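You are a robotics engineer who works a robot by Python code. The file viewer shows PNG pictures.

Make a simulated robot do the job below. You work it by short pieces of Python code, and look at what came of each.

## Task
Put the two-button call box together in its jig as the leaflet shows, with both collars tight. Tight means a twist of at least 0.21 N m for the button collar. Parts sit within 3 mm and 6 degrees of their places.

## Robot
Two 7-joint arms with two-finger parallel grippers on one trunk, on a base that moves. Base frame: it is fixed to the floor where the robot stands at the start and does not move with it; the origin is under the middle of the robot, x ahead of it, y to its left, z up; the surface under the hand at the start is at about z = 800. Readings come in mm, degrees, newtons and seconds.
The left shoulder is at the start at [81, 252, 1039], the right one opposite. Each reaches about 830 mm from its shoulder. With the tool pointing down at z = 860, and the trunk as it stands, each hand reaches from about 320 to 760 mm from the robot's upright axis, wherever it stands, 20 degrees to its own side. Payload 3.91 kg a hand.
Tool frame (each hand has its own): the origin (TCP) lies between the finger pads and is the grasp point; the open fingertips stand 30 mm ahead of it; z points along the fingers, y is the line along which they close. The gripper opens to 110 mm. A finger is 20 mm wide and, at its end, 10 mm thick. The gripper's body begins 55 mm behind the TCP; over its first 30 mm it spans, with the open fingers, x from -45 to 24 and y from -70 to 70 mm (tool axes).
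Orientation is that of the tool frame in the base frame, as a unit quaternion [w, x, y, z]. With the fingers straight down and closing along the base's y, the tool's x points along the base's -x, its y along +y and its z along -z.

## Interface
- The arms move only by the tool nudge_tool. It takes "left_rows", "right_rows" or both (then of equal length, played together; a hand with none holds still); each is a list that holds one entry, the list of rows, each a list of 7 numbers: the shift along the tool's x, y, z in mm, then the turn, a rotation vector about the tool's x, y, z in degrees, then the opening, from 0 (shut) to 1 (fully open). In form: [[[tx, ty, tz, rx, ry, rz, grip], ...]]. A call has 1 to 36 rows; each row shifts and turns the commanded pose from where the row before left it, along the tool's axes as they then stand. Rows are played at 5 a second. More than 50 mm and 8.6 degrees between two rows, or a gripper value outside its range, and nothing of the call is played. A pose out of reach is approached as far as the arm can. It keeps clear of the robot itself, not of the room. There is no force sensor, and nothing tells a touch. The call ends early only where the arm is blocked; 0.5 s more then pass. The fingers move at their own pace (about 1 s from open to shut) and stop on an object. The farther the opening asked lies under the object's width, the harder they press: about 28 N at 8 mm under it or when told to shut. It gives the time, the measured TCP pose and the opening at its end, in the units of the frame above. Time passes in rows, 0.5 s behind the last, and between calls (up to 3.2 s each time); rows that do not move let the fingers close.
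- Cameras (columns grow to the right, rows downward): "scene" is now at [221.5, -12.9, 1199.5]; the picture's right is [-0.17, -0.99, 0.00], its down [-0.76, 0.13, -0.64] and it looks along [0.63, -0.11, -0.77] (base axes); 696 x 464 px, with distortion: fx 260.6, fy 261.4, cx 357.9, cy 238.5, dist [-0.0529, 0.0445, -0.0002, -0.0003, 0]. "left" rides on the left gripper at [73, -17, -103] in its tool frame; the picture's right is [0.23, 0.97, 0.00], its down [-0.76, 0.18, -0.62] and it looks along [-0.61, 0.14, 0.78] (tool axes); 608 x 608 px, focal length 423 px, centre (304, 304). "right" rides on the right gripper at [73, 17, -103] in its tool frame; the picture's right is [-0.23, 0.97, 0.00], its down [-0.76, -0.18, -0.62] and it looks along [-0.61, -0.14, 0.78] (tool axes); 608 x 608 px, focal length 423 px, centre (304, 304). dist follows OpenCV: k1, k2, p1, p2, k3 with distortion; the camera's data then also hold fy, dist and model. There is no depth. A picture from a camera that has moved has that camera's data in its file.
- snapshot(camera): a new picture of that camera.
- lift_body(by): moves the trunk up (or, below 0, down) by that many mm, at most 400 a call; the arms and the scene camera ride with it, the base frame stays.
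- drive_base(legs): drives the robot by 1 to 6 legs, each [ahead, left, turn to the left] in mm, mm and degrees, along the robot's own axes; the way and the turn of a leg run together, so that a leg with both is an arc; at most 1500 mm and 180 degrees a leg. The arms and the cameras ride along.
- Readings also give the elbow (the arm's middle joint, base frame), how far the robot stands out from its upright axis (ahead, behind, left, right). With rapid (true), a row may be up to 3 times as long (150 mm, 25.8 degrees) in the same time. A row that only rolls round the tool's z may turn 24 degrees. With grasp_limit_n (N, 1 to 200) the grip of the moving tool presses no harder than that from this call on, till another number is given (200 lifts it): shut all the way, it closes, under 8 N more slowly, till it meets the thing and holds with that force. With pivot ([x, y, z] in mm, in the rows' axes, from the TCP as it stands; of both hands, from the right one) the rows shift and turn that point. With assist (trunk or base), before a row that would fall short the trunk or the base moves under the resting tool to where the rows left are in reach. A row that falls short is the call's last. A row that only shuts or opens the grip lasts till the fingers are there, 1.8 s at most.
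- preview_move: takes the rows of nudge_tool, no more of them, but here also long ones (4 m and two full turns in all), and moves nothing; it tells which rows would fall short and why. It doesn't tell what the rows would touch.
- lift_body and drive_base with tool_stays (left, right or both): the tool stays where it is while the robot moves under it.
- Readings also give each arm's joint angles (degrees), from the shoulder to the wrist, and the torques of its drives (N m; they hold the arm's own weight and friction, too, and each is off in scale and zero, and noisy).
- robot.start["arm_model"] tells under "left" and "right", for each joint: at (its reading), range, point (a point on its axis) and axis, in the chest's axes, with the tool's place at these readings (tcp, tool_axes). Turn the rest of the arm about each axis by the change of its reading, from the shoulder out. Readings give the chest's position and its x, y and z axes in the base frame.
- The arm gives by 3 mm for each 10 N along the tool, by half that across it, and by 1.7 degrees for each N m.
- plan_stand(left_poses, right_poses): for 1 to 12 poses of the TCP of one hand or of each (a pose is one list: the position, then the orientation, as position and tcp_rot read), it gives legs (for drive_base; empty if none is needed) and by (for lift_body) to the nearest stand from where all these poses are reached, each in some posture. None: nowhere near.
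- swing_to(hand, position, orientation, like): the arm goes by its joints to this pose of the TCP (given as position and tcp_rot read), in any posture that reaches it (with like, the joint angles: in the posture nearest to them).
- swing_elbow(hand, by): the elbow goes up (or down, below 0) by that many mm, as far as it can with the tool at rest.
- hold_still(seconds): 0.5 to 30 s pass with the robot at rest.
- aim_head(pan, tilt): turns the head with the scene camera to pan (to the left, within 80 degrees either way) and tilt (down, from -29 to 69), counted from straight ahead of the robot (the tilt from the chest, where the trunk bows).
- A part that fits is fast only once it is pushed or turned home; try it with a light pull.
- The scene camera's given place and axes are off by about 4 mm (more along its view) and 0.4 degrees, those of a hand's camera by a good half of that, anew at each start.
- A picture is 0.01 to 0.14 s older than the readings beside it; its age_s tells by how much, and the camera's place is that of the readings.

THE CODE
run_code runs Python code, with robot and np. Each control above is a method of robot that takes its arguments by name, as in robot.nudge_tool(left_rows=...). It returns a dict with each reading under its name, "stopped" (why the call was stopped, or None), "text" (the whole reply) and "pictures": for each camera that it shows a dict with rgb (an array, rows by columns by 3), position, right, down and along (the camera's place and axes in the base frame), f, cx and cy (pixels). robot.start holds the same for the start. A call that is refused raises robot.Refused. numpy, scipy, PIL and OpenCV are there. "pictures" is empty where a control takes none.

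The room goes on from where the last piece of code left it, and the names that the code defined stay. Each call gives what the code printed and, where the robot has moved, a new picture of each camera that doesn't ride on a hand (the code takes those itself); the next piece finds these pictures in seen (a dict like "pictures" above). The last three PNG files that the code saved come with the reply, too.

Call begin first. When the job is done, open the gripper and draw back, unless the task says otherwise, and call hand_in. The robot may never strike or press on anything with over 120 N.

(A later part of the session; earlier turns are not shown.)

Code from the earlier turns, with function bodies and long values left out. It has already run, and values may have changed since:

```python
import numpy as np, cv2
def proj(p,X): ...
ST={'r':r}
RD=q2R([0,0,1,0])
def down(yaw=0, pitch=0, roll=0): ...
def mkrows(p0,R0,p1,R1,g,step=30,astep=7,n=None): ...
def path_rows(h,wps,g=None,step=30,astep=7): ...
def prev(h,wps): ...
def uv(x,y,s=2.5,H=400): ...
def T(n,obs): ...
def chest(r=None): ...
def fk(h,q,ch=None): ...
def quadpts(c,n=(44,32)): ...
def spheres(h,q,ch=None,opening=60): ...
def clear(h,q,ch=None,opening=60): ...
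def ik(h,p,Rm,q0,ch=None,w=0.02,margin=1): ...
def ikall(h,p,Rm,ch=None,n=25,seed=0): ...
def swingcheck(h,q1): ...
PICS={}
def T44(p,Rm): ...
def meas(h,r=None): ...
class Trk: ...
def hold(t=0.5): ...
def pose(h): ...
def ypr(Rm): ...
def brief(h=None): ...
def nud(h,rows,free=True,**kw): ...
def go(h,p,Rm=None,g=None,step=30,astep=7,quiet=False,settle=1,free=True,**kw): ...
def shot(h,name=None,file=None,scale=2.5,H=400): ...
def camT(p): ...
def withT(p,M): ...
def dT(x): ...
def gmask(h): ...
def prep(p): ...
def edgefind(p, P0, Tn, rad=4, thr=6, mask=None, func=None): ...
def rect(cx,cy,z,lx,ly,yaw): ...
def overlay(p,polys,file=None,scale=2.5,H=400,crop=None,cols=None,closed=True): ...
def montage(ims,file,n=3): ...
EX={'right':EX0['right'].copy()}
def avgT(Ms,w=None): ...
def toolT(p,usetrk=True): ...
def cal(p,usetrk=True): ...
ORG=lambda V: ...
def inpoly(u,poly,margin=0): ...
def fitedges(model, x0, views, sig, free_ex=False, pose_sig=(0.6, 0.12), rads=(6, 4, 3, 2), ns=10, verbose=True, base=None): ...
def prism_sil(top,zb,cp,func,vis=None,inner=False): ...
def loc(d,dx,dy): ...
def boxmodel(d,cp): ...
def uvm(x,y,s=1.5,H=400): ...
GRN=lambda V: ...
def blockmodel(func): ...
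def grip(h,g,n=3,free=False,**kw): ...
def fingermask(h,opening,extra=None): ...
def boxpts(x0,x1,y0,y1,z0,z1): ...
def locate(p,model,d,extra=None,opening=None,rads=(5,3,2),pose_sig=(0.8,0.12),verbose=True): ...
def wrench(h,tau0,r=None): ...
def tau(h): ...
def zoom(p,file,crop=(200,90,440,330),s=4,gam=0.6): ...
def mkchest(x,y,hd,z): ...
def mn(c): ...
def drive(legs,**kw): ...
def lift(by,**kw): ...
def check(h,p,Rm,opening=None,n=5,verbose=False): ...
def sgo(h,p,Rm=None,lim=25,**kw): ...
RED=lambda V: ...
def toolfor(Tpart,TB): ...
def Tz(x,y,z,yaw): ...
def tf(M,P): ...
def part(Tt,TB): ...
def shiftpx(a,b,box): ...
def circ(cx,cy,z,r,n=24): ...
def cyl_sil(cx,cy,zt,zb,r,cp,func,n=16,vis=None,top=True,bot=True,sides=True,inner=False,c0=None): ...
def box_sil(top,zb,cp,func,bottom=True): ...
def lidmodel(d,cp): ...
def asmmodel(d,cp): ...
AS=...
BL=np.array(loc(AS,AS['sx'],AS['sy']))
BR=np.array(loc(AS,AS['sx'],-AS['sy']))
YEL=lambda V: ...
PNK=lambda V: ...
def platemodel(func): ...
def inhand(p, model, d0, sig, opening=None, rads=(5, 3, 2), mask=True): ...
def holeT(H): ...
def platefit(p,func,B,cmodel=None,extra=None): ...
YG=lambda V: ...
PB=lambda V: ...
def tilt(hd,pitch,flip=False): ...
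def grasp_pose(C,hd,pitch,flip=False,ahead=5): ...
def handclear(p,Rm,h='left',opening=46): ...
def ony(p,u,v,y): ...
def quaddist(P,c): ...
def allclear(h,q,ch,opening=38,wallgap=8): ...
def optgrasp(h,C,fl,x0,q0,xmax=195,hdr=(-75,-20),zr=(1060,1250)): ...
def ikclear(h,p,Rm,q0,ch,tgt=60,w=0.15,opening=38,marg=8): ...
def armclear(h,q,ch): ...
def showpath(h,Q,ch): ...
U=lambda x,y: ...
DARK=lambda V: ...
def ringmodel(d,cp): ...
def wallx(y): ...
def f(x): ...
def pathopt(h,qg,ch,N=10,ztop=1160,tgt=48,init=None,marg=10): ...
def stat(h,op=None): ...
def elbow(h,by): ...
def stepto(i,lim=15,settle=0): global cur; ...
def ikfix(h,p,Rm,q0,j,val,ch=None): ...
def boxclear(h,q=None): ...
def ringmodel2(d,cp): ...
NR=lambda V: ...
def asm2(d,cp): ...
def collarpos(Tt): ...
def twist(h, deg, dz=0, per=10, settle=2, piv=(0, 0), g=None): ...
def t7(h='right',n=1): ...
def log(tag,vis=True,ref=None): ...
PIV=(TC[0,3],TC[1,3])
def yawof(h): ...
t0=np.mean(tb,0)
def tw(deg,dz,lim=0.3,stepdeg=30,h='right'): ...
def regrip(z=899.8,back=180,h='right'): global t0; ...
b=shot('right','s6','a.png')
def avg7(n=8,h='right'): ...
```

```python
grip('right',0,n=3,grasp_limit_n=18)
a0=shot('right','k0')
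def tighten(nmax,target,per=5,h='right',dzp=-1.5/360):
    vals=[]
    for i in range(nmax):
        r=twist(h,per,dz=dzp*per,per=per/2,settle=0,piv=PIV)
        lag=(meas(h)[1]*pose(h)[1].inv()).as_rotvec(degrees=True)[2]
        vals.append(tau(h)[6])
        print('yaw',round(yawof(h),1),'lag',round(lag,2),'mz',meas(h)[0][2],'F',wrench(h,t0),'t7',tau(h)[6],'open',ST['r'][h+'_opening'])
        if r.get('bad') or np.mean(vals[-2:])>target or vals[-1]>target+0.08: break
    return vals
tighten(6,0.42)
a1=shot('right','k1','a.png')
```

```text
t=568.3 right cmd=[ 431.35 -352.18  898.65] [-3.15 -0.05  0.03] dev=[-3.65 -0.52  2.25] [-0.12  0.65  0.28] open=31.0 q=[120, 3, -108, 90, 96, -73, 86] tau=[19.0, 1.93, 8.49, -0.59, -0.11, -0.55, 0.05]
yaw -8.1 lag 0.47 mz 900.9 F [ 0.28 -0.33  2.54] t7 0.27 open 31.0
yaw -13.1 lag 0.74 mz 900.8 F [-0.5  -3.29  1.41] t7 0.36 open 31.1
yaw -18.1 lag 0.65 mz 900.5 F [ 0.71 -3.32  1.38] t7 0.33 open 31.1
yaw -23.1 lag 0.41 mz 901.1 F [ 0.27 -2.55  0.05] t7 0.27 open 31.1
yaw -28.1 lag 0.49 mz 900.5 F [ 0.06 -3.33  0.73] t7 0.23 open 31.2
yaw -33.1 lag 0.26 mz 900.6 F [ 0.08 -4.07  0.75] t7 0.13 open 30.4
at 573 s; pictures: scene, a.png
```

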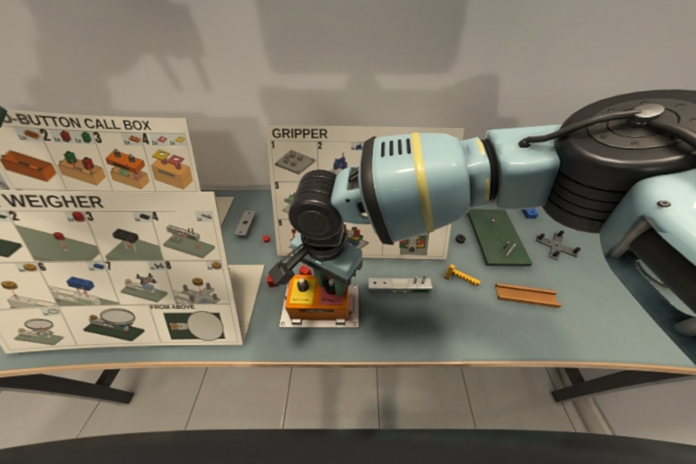

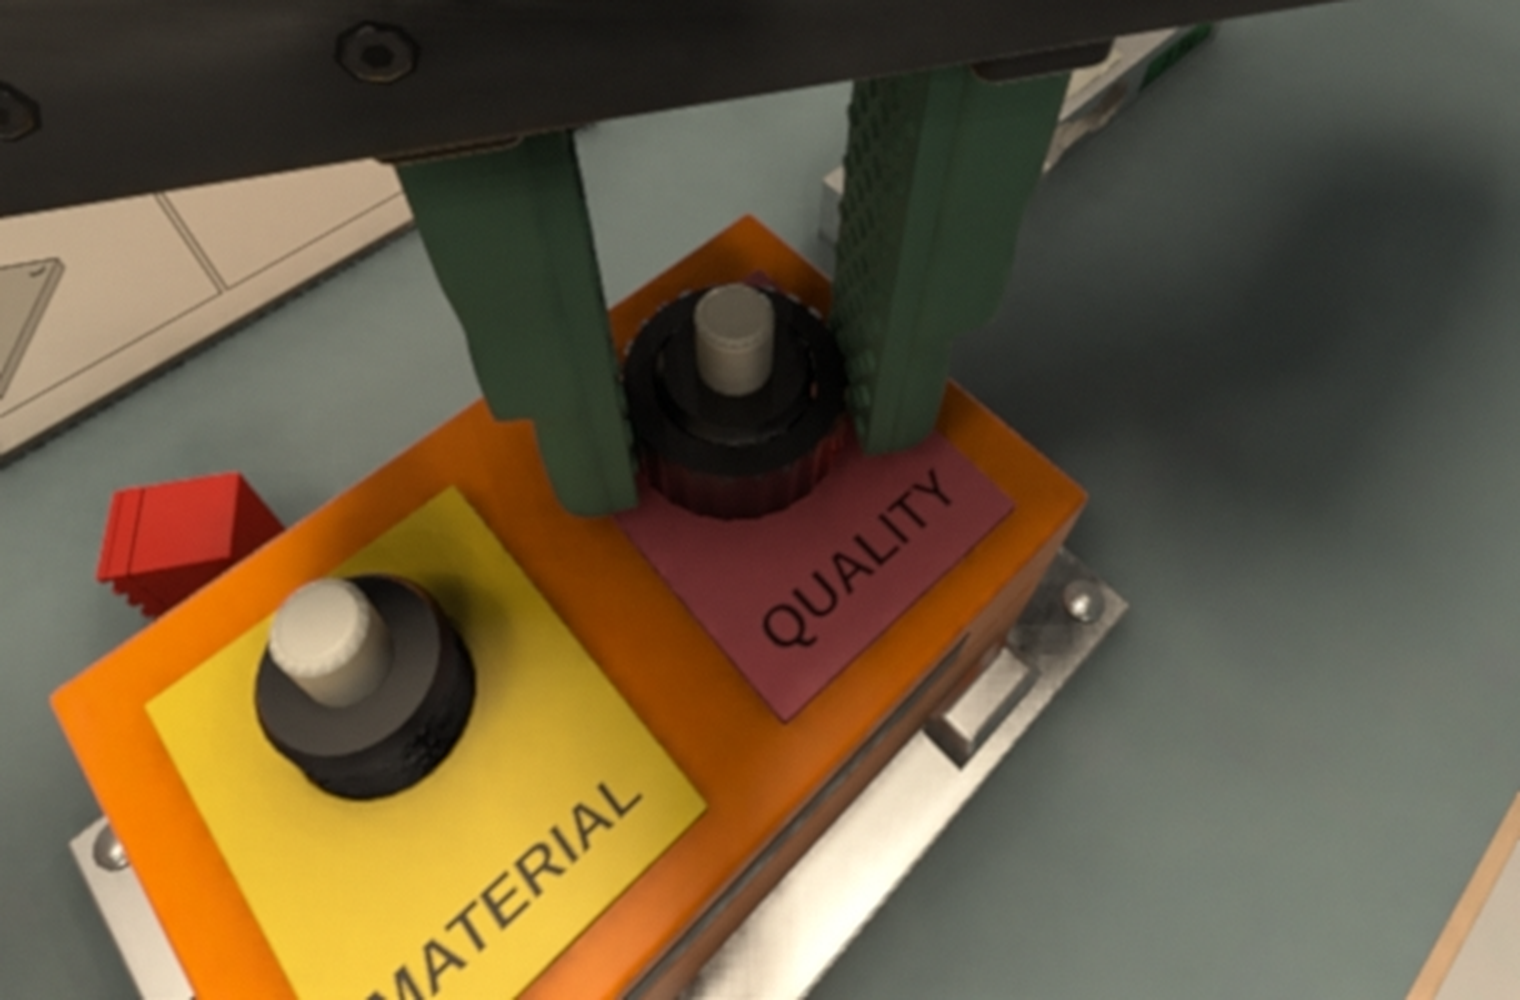

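```python
from PIL import Image, ImageDraw
def crop(name,box=(600,260,880,540),sc=3.2,gain=3.0):
    p=PICS[name];a=np.rot90(p['rgb'],2)
    pts=np.array([uvm(box[0],box[1],2.5),uvm(box[2],box[3],2.5)])
    x0,x1=sorted(pts[:,0]);y0,y1=sorted(pts[:,1])
    im=Image.fromarray(p['rgb']).resize((int((box[2]-box[0])*sc/1.6),int((box[3]-box[1])*sc/1.6)),Image.BICUBIC,box=(x0,y0,x1,y1)).rotate(180)
    a=(255*np.clip(np.array(im)/255*gain,0,1)**0.8).astype('uint8');im=Image.fromarray(a);ImageDraw.Draw(im).text((5,5),name,fill=(255,255,255));return im
def sheet(ims,cols,fn):
    w,h=ims[0].size;rows=(len(ims)+cols-1)//cols;S=Image.new('RGB',(w*cols,h*rows))
    for i,im in enumerate(ims): S.paste(im,((i%cols)*w,(i//cols)*h))
    S.save(fn)
sheet([crop(n) for n in ('s3','s4','s5','s6','k0','k1')],3,'a.png')
```

```text
at 573 s; pictures: a.png
```

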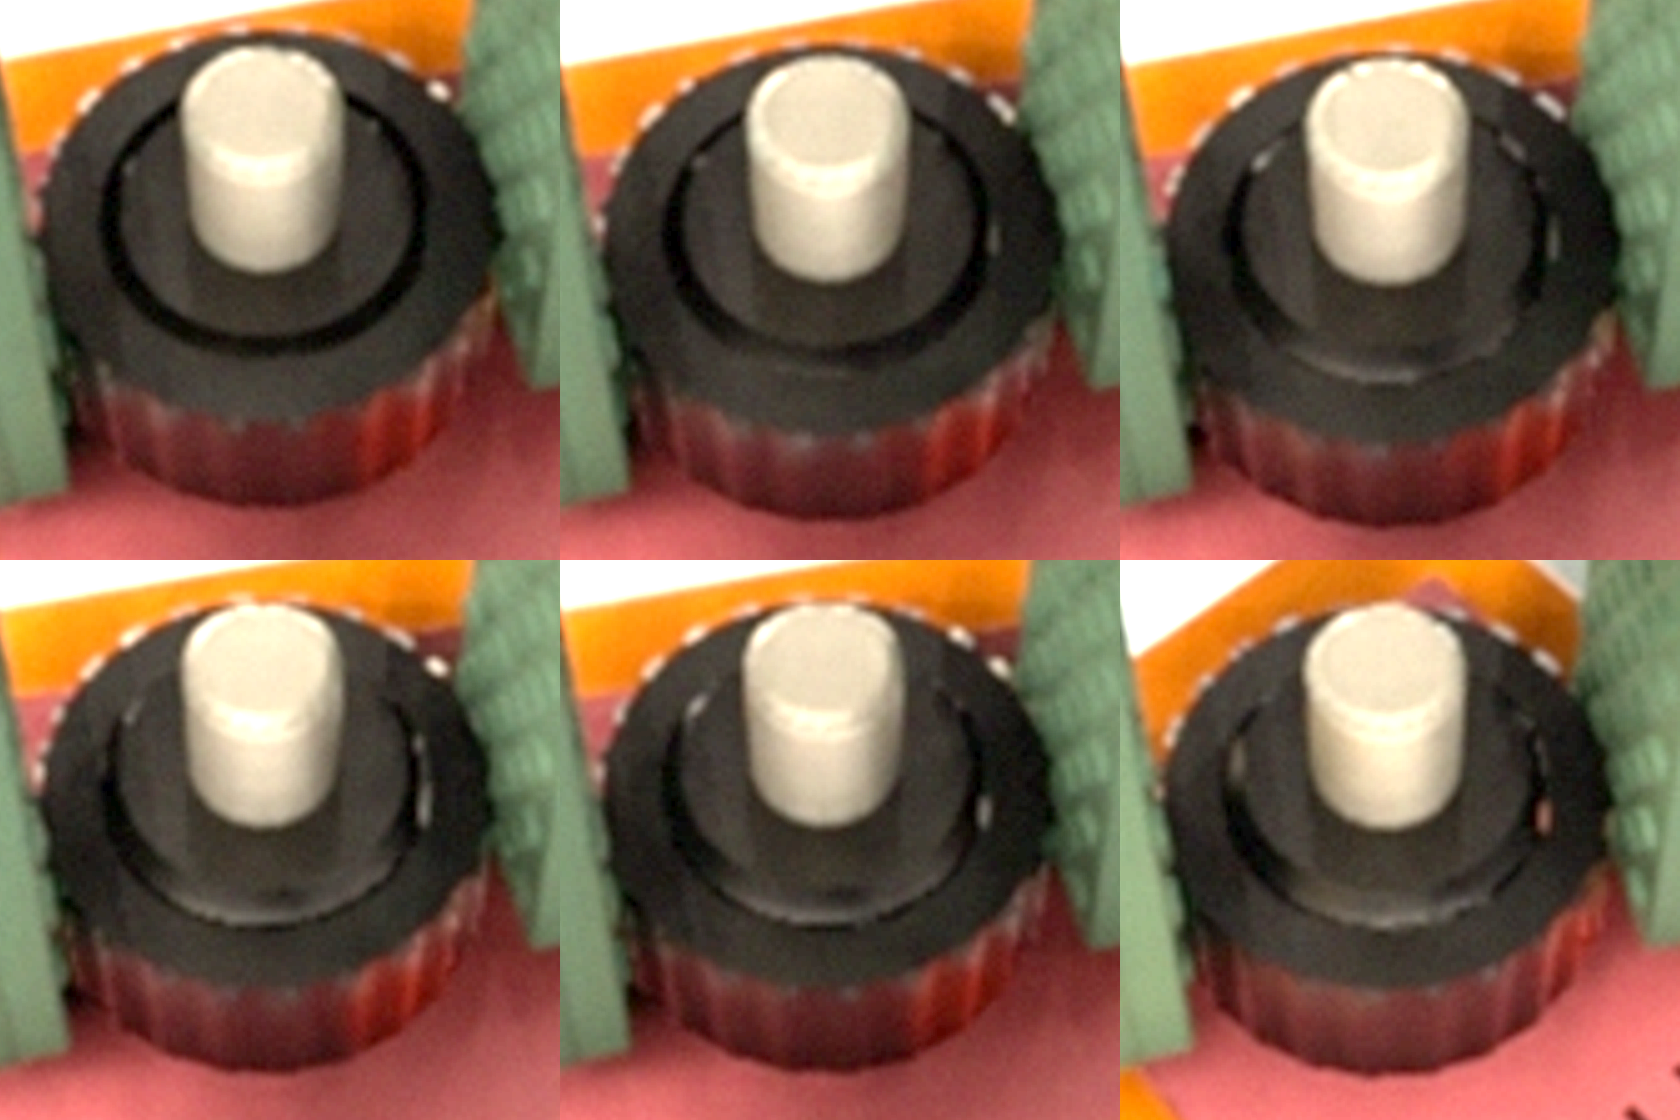

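```python
from scipy.ndimage import map_coordinates
def toolcam(p): return withT(p,T44([0,0,0],RD)@EX[p['hand']])   # frame fixed to the tool: x=-tool x,y=tool y,z up
def collarfit(p,zt0=-21.0):
    def mod(d,cp): return cyl_sil(d['cx'],d['cy'],d['zt'],d['zt']-12.5,d['r'],cp,None,n=16)
    d,C=inhand(p,mod,{'cx':0.4,'cy':0.,'zt':zt0,'r':15.5},{'cx':1.5,'cy':1,'zt':2,'r':0.2},opening=31)
    return d
def unwrap(p,d,A=np.arange(-70,70.01,0.5)):
    c=toolcam(p);a0=np.degrees(np.arctan2(c['position'][1]-d['cy'],c['position'][0]-d['cx']))
    Z=d['zt']-np.linspace(-1,12,40);aa=np.radians(180+A)
    X=np.array([[d['cx']+15.3*np.cos(a),d['cy']+15.3*np.sin(a),z] for z in Z for a in aa]);uv=proj(c,X)
    im=np.stack([map_coordinates(p['rgb'][...,k].astype(float),[uv[:,1],uv[:,0]],order=3) for k in range(3)],-1).reshape(len(Z),len(A),3)
    return im,A
ims=[]
for n in ('s2','s3','s4','s5','s6','k0','k1'):
    d=collarfit(PICS[n]);im,A=unwrap(PICS[n],d)
    ims.append(Image.fromarray(np.clip(im*3.5,0,255).astype('uint8')).resize((1686,120),Image.BICUBIC))
    g=np.log(im[5:28].mean(0).sum(-1)+5);g=g-np.polyval(np.polyfit(A,g,5),A);w=np.exp(-((A+10)/40)**4)
    sp={N:np.sum(w*g*np.exp(-1j*N*np.radians(A)))/w.sum() for N in (18,20,22,24,26,28,30,32,36,48)}
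    print(n,{N:round(abs(v),3) for N,v in sp.items()},'ph24',np.degrees(-np.angle(sp[24]))/24)
sheet(ims,1,'a.png')
```

```text
n [24] med|e| 0.14 cx=-0.15±0.61 cy=-0.03±0.18 zt=-18.14±1.06 r=15.73±0.15
s2 {18: np.float64(0.034), 20: np.float64(0.064), 22: np.float64(0.05), 24: np.float64(0.006), 26: np.float64(0.027), 28: np.float64(0.019), 30: np.float64(0.004), 32: np.float64(0.005), 36: np.float64(0.002), 48: np.float64(0.003)} ph24 -2.9374548810778194
n [16] med|e| 0.27 cx=2.08±0.64 cy=-0.03±0.24 zt=-21.66±1.13 r=15.33±0.15
s3 {18: np.float64(0.031), 20: np.float64(0.055), 22: np.float64(0.033), 24: np.float64(0.015), 26: np.float64(0.035), 28: np.float64(0.018), 30: np.float64(0.002), 32: np.float64(0.006), 36: np.float64(0.003), 48: np.float64(0.003)} ph24 2.400167038841849
n [23] med|e| 0.12 cx=0.40±0.62 cy=0.06±0.18 zt=-19.33±1.07 r=15.61±0.15
s4 {18: np.float64(0.032), 20: np.float64(0.065), 22: np.float64(0.059), 24: np.float64(0.014), 26: np.float64(0.022), 28: np.float64(0.019), 30: np.float64(0.004), 32: np.float64(0.005), 36: np.float64(0.005), 48: np.float64(0.005)} ph24 -3.3005087538609015
n [24] med|e| 0.18 cx=0.31±0.62 cy=0.11±0.17 zt=-20.19±1.09 r=15.57±0.15
s5 {18: np.float64(0.027), 20: np.float64(0.057), 22: np.float64(0.049), 24: np.float64(0.005), 26: np.float64(0.026), 28: np.float64(0.02), 30: np.float64(0.006), 32: np.float64(0.003), 36: np.float64(0.005), 48: np.float64(0.007)} ph24 -1.138806545132843
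n [24] med|e| 0.19 cx=1.38±0.63 cy=0.29±0.18 zt=-20.32±1.08 r=15.50±0.15
s6 {18: np.float64(0.034), 20: np.float64(0.063), 22: np.float64(0.055), 24: np.float64(0.009), 26: np.float64(0.03), 28: np.float64(0.023), 30: np.float64(0.006), 32: np.float64(0.001), 36: np.float64(0.001), 48: np.float64(0.009)} ph24 -4.63631691139004
n [23] med|e| 0.15 cx=1.39±0.63 cy=0.22±0.18 zt=-20.30±1.08 r=15.49±0.15
k0 {18: np.float64(0.03), 20: np.float64(0.062), 22: np.float64(0.059), 24: np.float64(0.012), 26: np.float64(0.028), 28: np.float64(0.024), 30: np.float64(0.005), 32: np.float64(0.003), 36: np.float64(0.004), 48: np.float64(0.01)} ph24 -5.485816840033358
n [25] med|e| 0.27 cx=1.30±0.63 cy=0.29±0.17 zt=-20.58±1.08 r=15.47±0.15
k1 {18: np.float64(0.01), 20: np.float64(0.038), 22: np.float64(0.044), 24: np.float64(0.012), 26: np.float64(0.022), 28: np.float64(0.019), 30: np.float64(0.003), 32: np.float64(0.002), 36: np.float64(0.003), 48: np.float64(0.007)} ph24 1.1008918741051101
at 573 s; pictures: a.png
```

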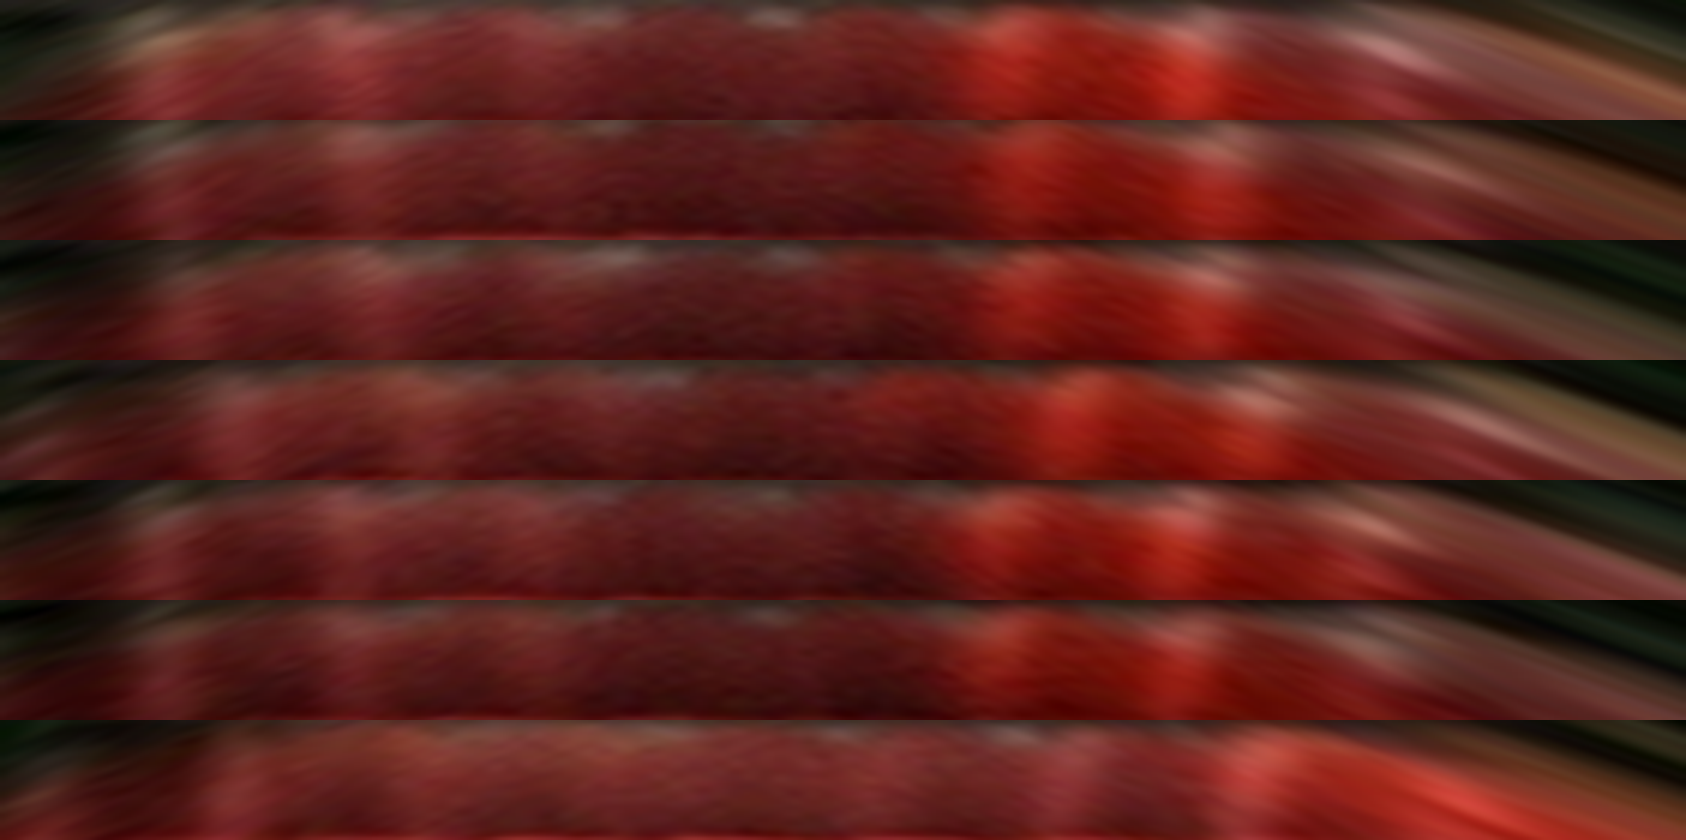

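```python
grip('right',0,n=3,grasp_limit_n=26)
seq=[]
def tight2(nmax,target,per=3,h='right',tag='m'):
    vals=[];seq.clear();seq.append(shot(h))
    for i in range(nmax):
        r=twist(h,per,dz=0,per=per,settle=0,piv=PIV)
        lag=(meas(h)[1]*pose(h)[1].inv()).as_rotvec(degrees=True)[2]
        vals.append(tau(h)[6]);seq.append(shot(h))
        print('yaw',round(yawof(h),1),'lag',round(lag,2),'mz',meas(h)[0][2],'F',wrench(h,t0),'t7',tau(h)[6],'open',ST['r'][h+'_opening'])
        if r.get('bad') or np.mean(vals[-2:])>target or vals[-1]>target+0.05: break
    return vals
tight2(6,0.43)
def strips(seq,fn='a.png'):
    ims=[];d={'cx':1.0,'cy':0.2,'zt':-20.3,'r':15.5}
    for p in seq:
        im,A=unwrap(p,d);ims.append(Image.fromarray(np.clip(im*3.5,0,255).astype('uint8')).resize((1686,100),Image.BICUBIC))
    sheet(ims,1,fn)
strips(seq)
```

```text
t=574.0 right cmd=[ 431.38 -351.99  898.53] [-33.15  -0.05   0.03] dev=[-2.88  0.29  2.07] [0.02 0.2  0.26] open=30.3 q=[120, 3, -109, 90, 97, -72, 115] tau=[17.91, 2.06, 7.55, -0.97, -0.13, -0.54, 0.09]
yaw -36.1 lag 0.98 mz 900.6 F [-0.35 -4.44  2.18] t7 0.4 open 30.3
yaw -39.1 lag 1.08 mz 900.8 F [-0.54 -4.44  2.56] t7 0.39 open 30.3
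yaw -42.1 lag 0.93 mz 900.8 F [-0.46 -3.21  1.9 ] t7 0.4 open 30.3
yaw -45.1 lag 0.99 mz 900.8 F [-0.63 -4.01  3.  ] t7 0.43 open 30.2
yaw -48.1 lag 0.97 mz 900.8 F [-0.63 -4.2   2.49] t7 0.44 open 30.2
at 576 s; pictures: scene, a.png
```

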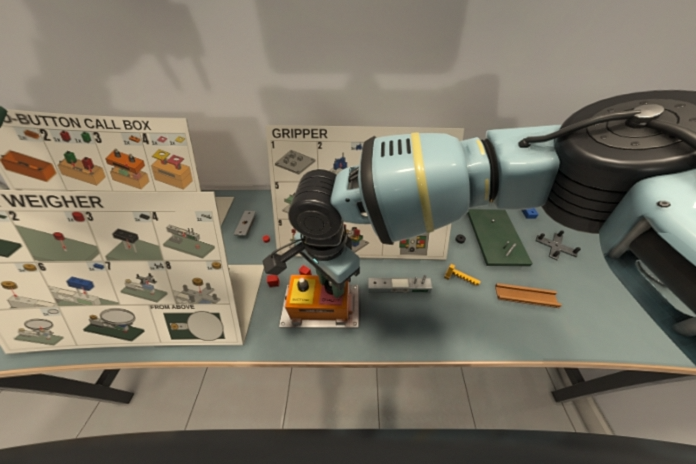

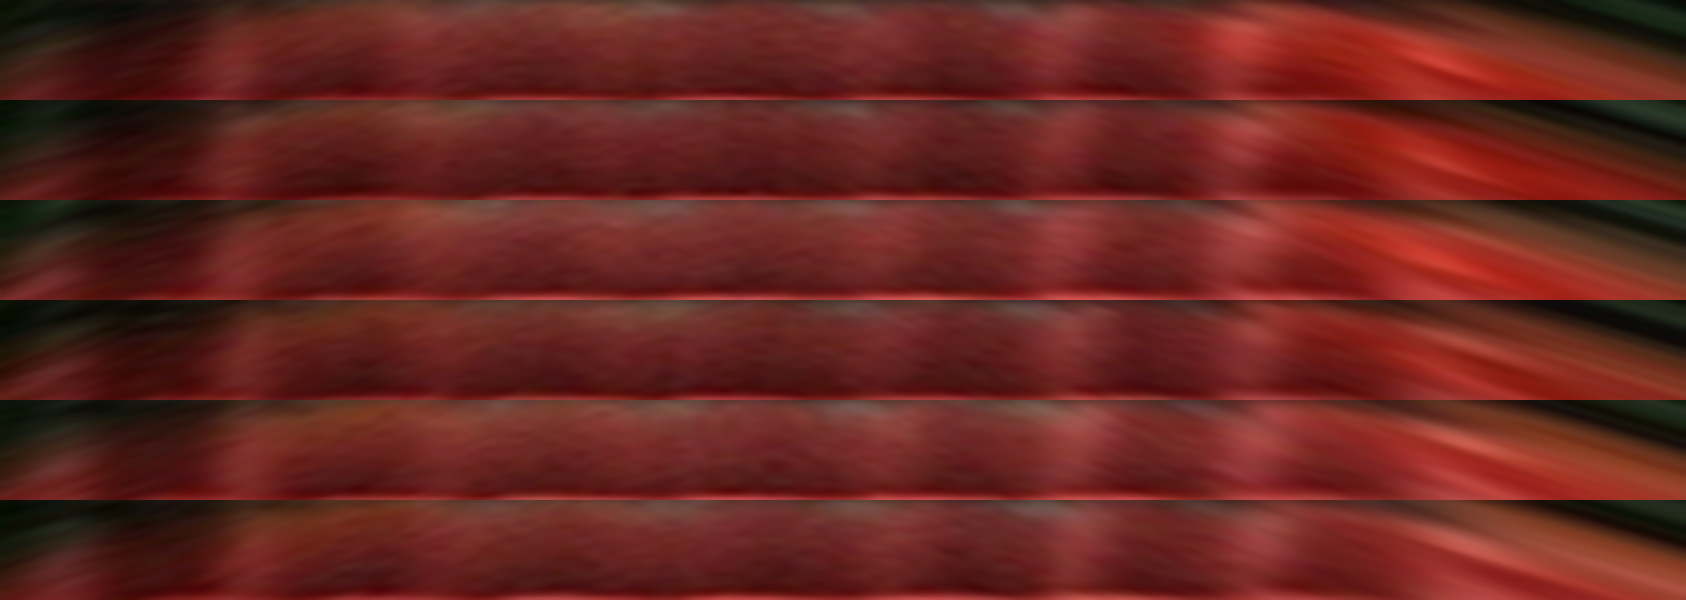

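```python
twist('right',-0.7,per=1,settle=1,piv=PIV)
grip('right',44/110,n=4)
p,Rm=pose('right'); go('right',p+[0,0,45],Rm,step=12)
twist('right',-25,per=12,settle=1)
v=[]
for i in range(8):
    twist('right',3,per=3,settle=0); v.append((tau('right')[6],(meas('right')[1]*pose('right')[1].inv()).as_rotvec(degrees=True)[2]))
print('free running',np.round(v,2).T,np.mean(v,0))
go('right',[428,-325,945],down(-2.6),settle=2)
b=shot('right','c1done','a.png')
r1=platefit(b,PB,BR)[0]; r2=platefit(b,YG,BL)[0]
Tt,c=locate(b,asm2,{**AS,'bl':(1,)})
```

```text
t=578.6 right cmd=[ 431.43 -351.9   898.53] [-47.45  -0.05   0.03] dev=[-2.63 -2.    1.27] [-0.59  0.48  0.16] open=44.1 q=[120, 2, -109, 90, 97, -72, 130] tau=[18.16, 0.4, 8.0, -0.82, -0.13, 0.09, 0.03]
t=579.8 right cmd=[ 431.08 -351.93  943.42] [-47.4   -0.03  -0.  ] dev=[-3.18 -0.97 -0.22] [-0.61  0.36  0.12] open=44.1 q=[124, 3, -106, 91, 100, -75, 130] tau=[18.07, 0.84, 7.95, -1.42, 0.01, -0.05, 0.02]
free running [[-0.01  0.06  0.05  0.1   0.02  0.07  0.07  0.1 ]
 [ 0.22  0.28  0.3   0.11 -0.04  0.16 -0.03 -0.11]] [0.06 0.11]
t=586.6 right cmd=[ 427.8  -324.94  944.89] [-2.57 -0.02 -0.03] dev=[-1.5   0.54 -0.09] [-0.65  0.57  0.28] open=44.1 q=[122, 0, -103, 87, 99, -78, 85] tau=[18.09, 1.15, 8.15, -0.61, -0.01, -0.02, 0.12]
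n [45] med|e| 0.09 cx=421.38±0.21 cy=-350.44±0.16 yaw=-4.96±0.29 zt=867.02±0.58 lx=54.75±0.17 ly=44.00±0.15
n [45] med|e| 0.08 cx=424.18±0.21 cy=-293.12±0.08 yaw=-3.25±0.25 zt=866.84±0.60 lx=54.74±0.17 ly=43.98±0.15
n [72] med|e| 0.27 dummy=0.00±1.00
tool by vision [ 425.56 -325.09  946.23] [-2.34 -0.61 -0.47] minus cmd [-2.24 -0.15  1.34]
at 587 s; pictures: scene, a.png
```

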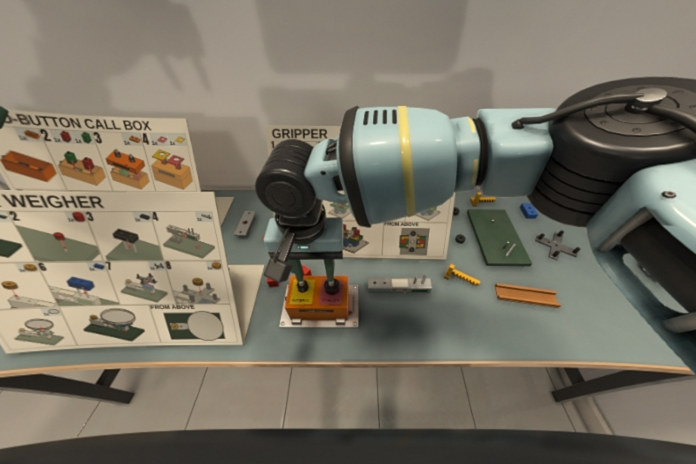

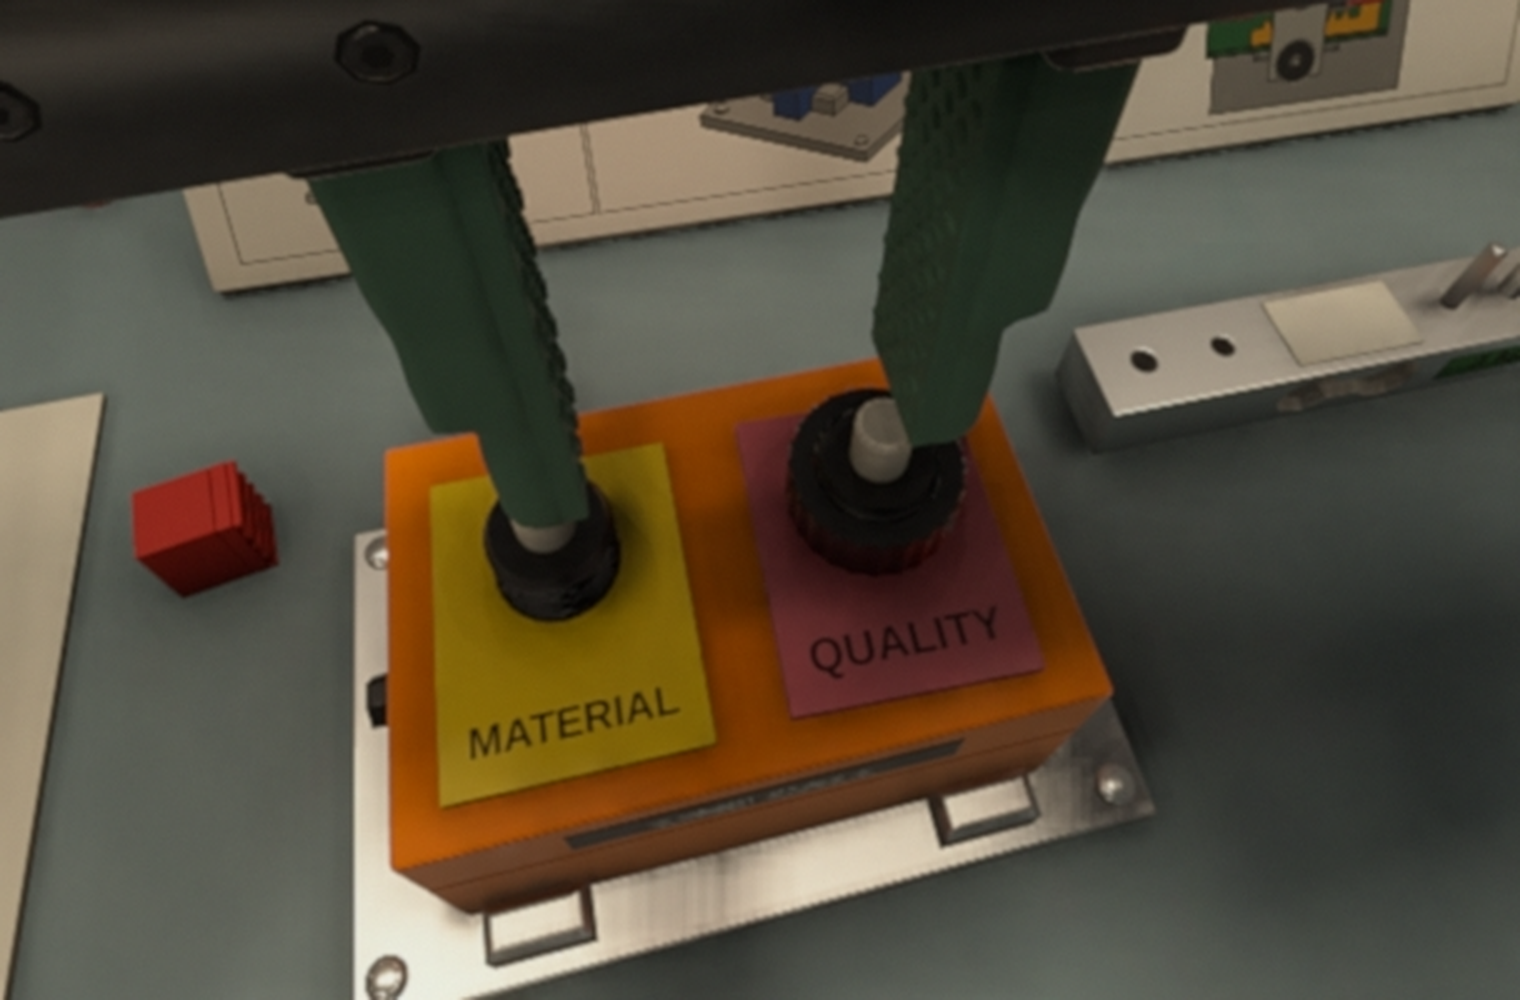

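```python
sgo('right',[410,-380,1080],down(-2.6,0))
sgo('right',[370,-560,1220],down(-2.6,30))
sgo('right',[315,-750,1300],down(-2.6,60))
stat('right');stat('left')
for h in ('left','right'):
    S=spheres(h,ST['r'][h+'_joint angles'],opening=46);m=S[:,0]+S[:,3]>250;print(h,'lowest ahead',(S[m,2]-S[m,3]).min(),'max x',(S[:,0]+S[:,3]).max())
print([ (k) for k,v in PICS.items() if 'hand' not in v])
```

```text
t=588.3 right cmd=[ 409.95 -379.97 1080.01] [-2.59 -0.01 -0.01] dev=[-0.75 -0.23  0.69] [-0.55  0.46  0.18] open=44.1 q=[135, 10, -95, 96, 111, -88, 84] tau=[16.94, 2.62, 7.88, -1.77, -0.12, 0.08, 0.09]
   min clear ('cw', 94, 'body') now ('cw', 165, 'body')
t=590.4 right cmd=[ 370.03 -559.77 1220.18] [-2.57 29.99 -0.04] dev=[-0.63  1.37  2.32] [-0.17  0.56  0.28] open=44.1 q=[154, 43, -86, 126, 102, -95, 83] tau=[12.22, -2.24, 5.87, -4.31, -0.49, 0.01, 0.12]
   min clear ('cw', 213, 'body') now ('table', 303, 'upper')
!! right hand out of reach, approached as far as the arm can: row 1 (row 1: the arm would meet the robot's body; short by 27.0 mm and 4.0 degrees)
t=591.1 right cmd=[ 369.1 -558.4 1222.4] [-2.18 29.44 -0.26] dev=[0. 0. 0.] [0. 0. 0.] open=44.1 q=[154, 43, -86, 126, 102, -95, 83] tau=[11.63, -2.73, 5.9, -4.15, -0.55, 0.1, 0.06]
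   min clear ('table', 303, 'upper') now ('table', 303, 'upper')
Traceback (most recent call last):
  File "code111", line 3, in <module>
    sgo('right',[315,-750,1300],down(-2.6,60))
    ~~~^^^^^^^^^^^^^^^^^^^^^^^^^^^^^^^^^^^^^^^
  File "code36", line 15, in sgo
    if r.get('bad'): raise RuntimeError('short')
                     ^^^^^^^^^^^^^^^^^^^^^^^^^^^
RuntimeError: short
at 591 s; pictures: scene
```

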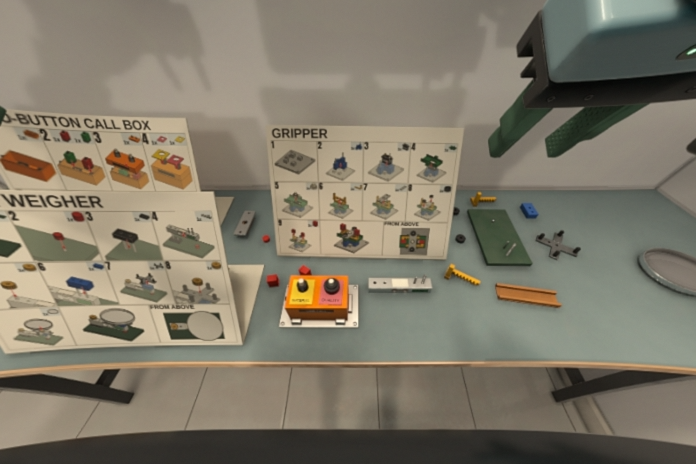

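```python
r=prev('right',[(np.array([400,-700,1230]),down(-2.6,30))])
if 'short' not in r['text']:
    sgo('right',[400,-700,1230],down(-2.6,30))
stat('right');stat('left')
for h in ('left','right'):
    S=spheres(h,ST['r'][h+'_joint angles'],opening=46);m=S[:,0]+S[:,3]>250;print(h,'lowest ahead',(S[m,2]-S[m,3]).min(),'max x',(S[:,0]+S[:,3]).max())
print([ (k) for k,v in PICS.items() if 'hand' not in v])
```

```text
every row is in reach
t=592.7 right cmd=[ 399.52 -700.58 1230.34] [-2.63 30.01 -0.22] dev=[-0.12 -0.52 -0.14] [-0.23 -0.01 -0.1 ] open=44.1 q=[151, 64, -85, 121, 98, -98, 57] tau=[10.9, -4.82, 6.11, -2.48, -0.56, 0.18, 0.11]
   min clear ('gl', 299, 'finger') now ('gl', 301, 'finger')
   elbow [152.0, -931.3, 1264.5] {'cw': (516, 'finger'), 'cb': (727, 'finger'), 'gl': (301, 'finger'), 'wall': (394, 'finger'), 'table': (304, 'upper')}
   elbow [221.5, 152.3, 1214.6] {'cw': (170, 'finger'), 'cb': (369, 'finger'), 'gl': (357, 'finger'), 'wall': (427, 'finger'), 'table': (304, 'upper')}
left lowest ahead 1144.577276479823 max x 416.6523307260828
right lowest ahead 1202.1150967123901 max x 420.29380385879404
['S6']
at 593 s; pictures: scene
```

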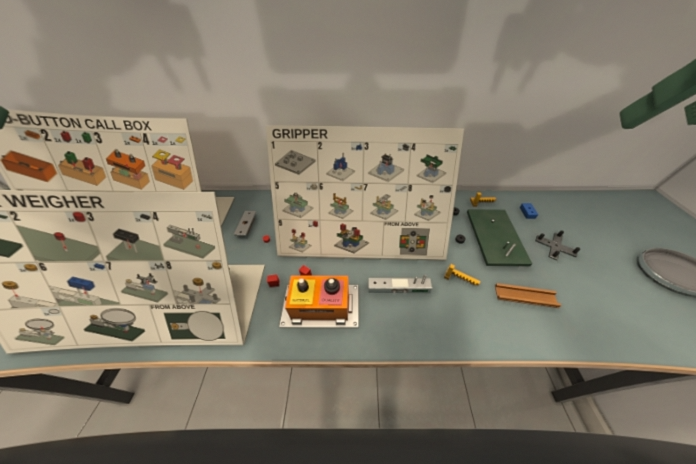

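```python
drive([[0,575,0]])
ST['r']=robot.aim_head(pan=35,tilt=35); hold(0.5)
s=shot('scene','SL1','a.png')
print(ST['r']['text'])
```

```text
stopped None [11.8, 200.3, -2.9] [454.0, 281.0, 621.0, 606.0] []
time_s: 601.0
left_position: [425.7, 512.3, 1240.3]
left_tcp_rot: [0.218, 0.025, 0.976, -0.007]
left_opening: 45.7
left_joint angles: [127.0, 64.9, -52.3, 120.3, -80.8, 115.1, -124.4]
left_joint torques: [9.22, -1.1, 7.75, -5.93, -0.47, -0.25, 0.18]
left_elbow: [248.4, 732.1, 1214.4]
right_position: [427.2, -119.9, 1231.2]
right_tcp_rot: [0.258, 0.023, 0.966, -0.01]
right_opening: 44.1
right_joint angles: [150.6, 64.4, -85.3, 121.5, 97.5, -97.7, 57.5]
right_joint torques: [10.98, -5.07, 6.52, -3.03, -0.46, 0.31, 0.08]
right_elbow: [178.0, -347.4, 1260.9]
trunk travel left (down, up): [-422.0, 92.0]
robot x, y, heading: [11.7, 200.0, -2.9]
stands out: [454.0, 281.0, 620.0, 607.0]
chest position: [50.5, 198.8, 1168.4]
chest axes: [[0.9094, -0.0438, -0.4137], [0.0481, 0.9988, 0.0], [0.4132, -0.0199, 0.9104]]
head pan, tilt: [34.9, 35.1]
at 601 s; pictures: scene, a.png
```

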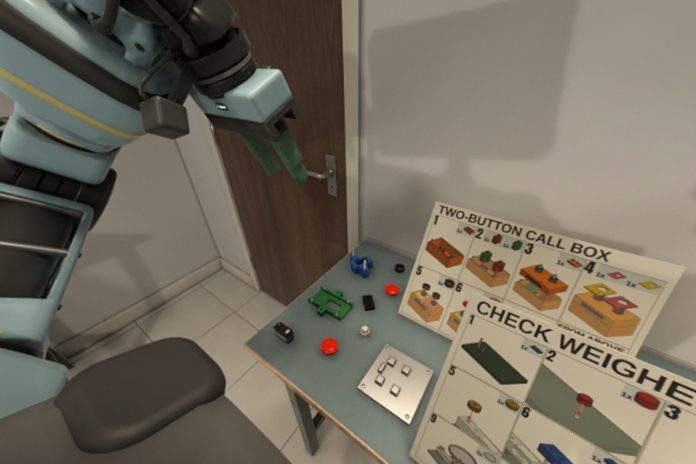

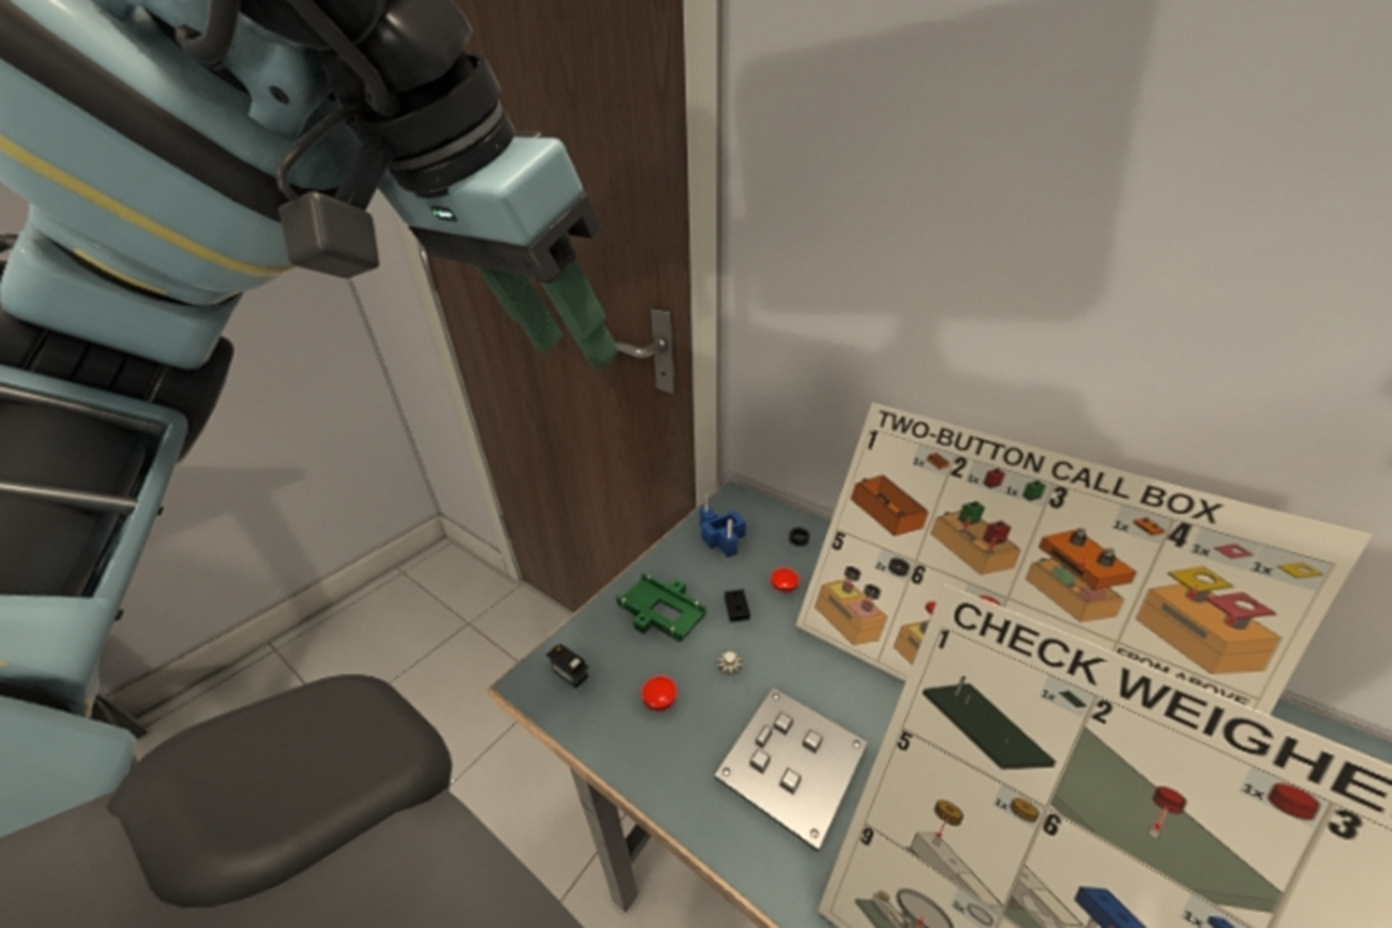

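```python
print(check('left',[450,490,1080],down(-2.6,10)))
r=prev('left',[(np.array([450,490,1080]),down(-2.6,10)),(np.array([450,485,950]),down(-2.6,0))])
if 'short' not in r['text']:
    sgo('left',[450,490,1080],down(-2.6,10),g=60/110)
    a=shot('left','u0','a.png')
    sgo('left',[450,485,950],down(-2.6,0))
    a=shot('left','u1','b.png')
```

```text
(('cw', 196, 'body'), np.float64(0.0005244905475818583), array([ 109.71,   65.5 ,  -63.65,  123.75,  -87.89,  104.1 , -122.73]))
every row is in reach
t=602.6 left cmd=[ 449.46  490.   1079.74] [-2.69  9.95  0.01] dev=[-0.36  0.   -0.24] [ 0.   -0.04 -0.07] open=59.3 q=[116, 67, -71, 124, -87, 101, -123] tau=[9.97, 1.0, 10.79, -4.11, -0.15, -0.17, 0.08]
   min clear ('cw', 196, 'body') now ('cw', 196, 'body')
t=604.2 left cmd=[449.16 485.21 949.9 ] [-2.58 -0.16  0.04] dev=[-0.56  0.09 -0.1 ] [0.08 0.19 0.06] open=59.3 q=[105, 65, -82, 120, -94, 92, -124] tau=[11.18, 3.64, 11.35, -1.84, 0.0, 0.04, 0.12]
   min clear ('cw', 164, 'body') now ('cw', 164, 'body')
at 604 s; pictures: scene, a.png, b.png
```

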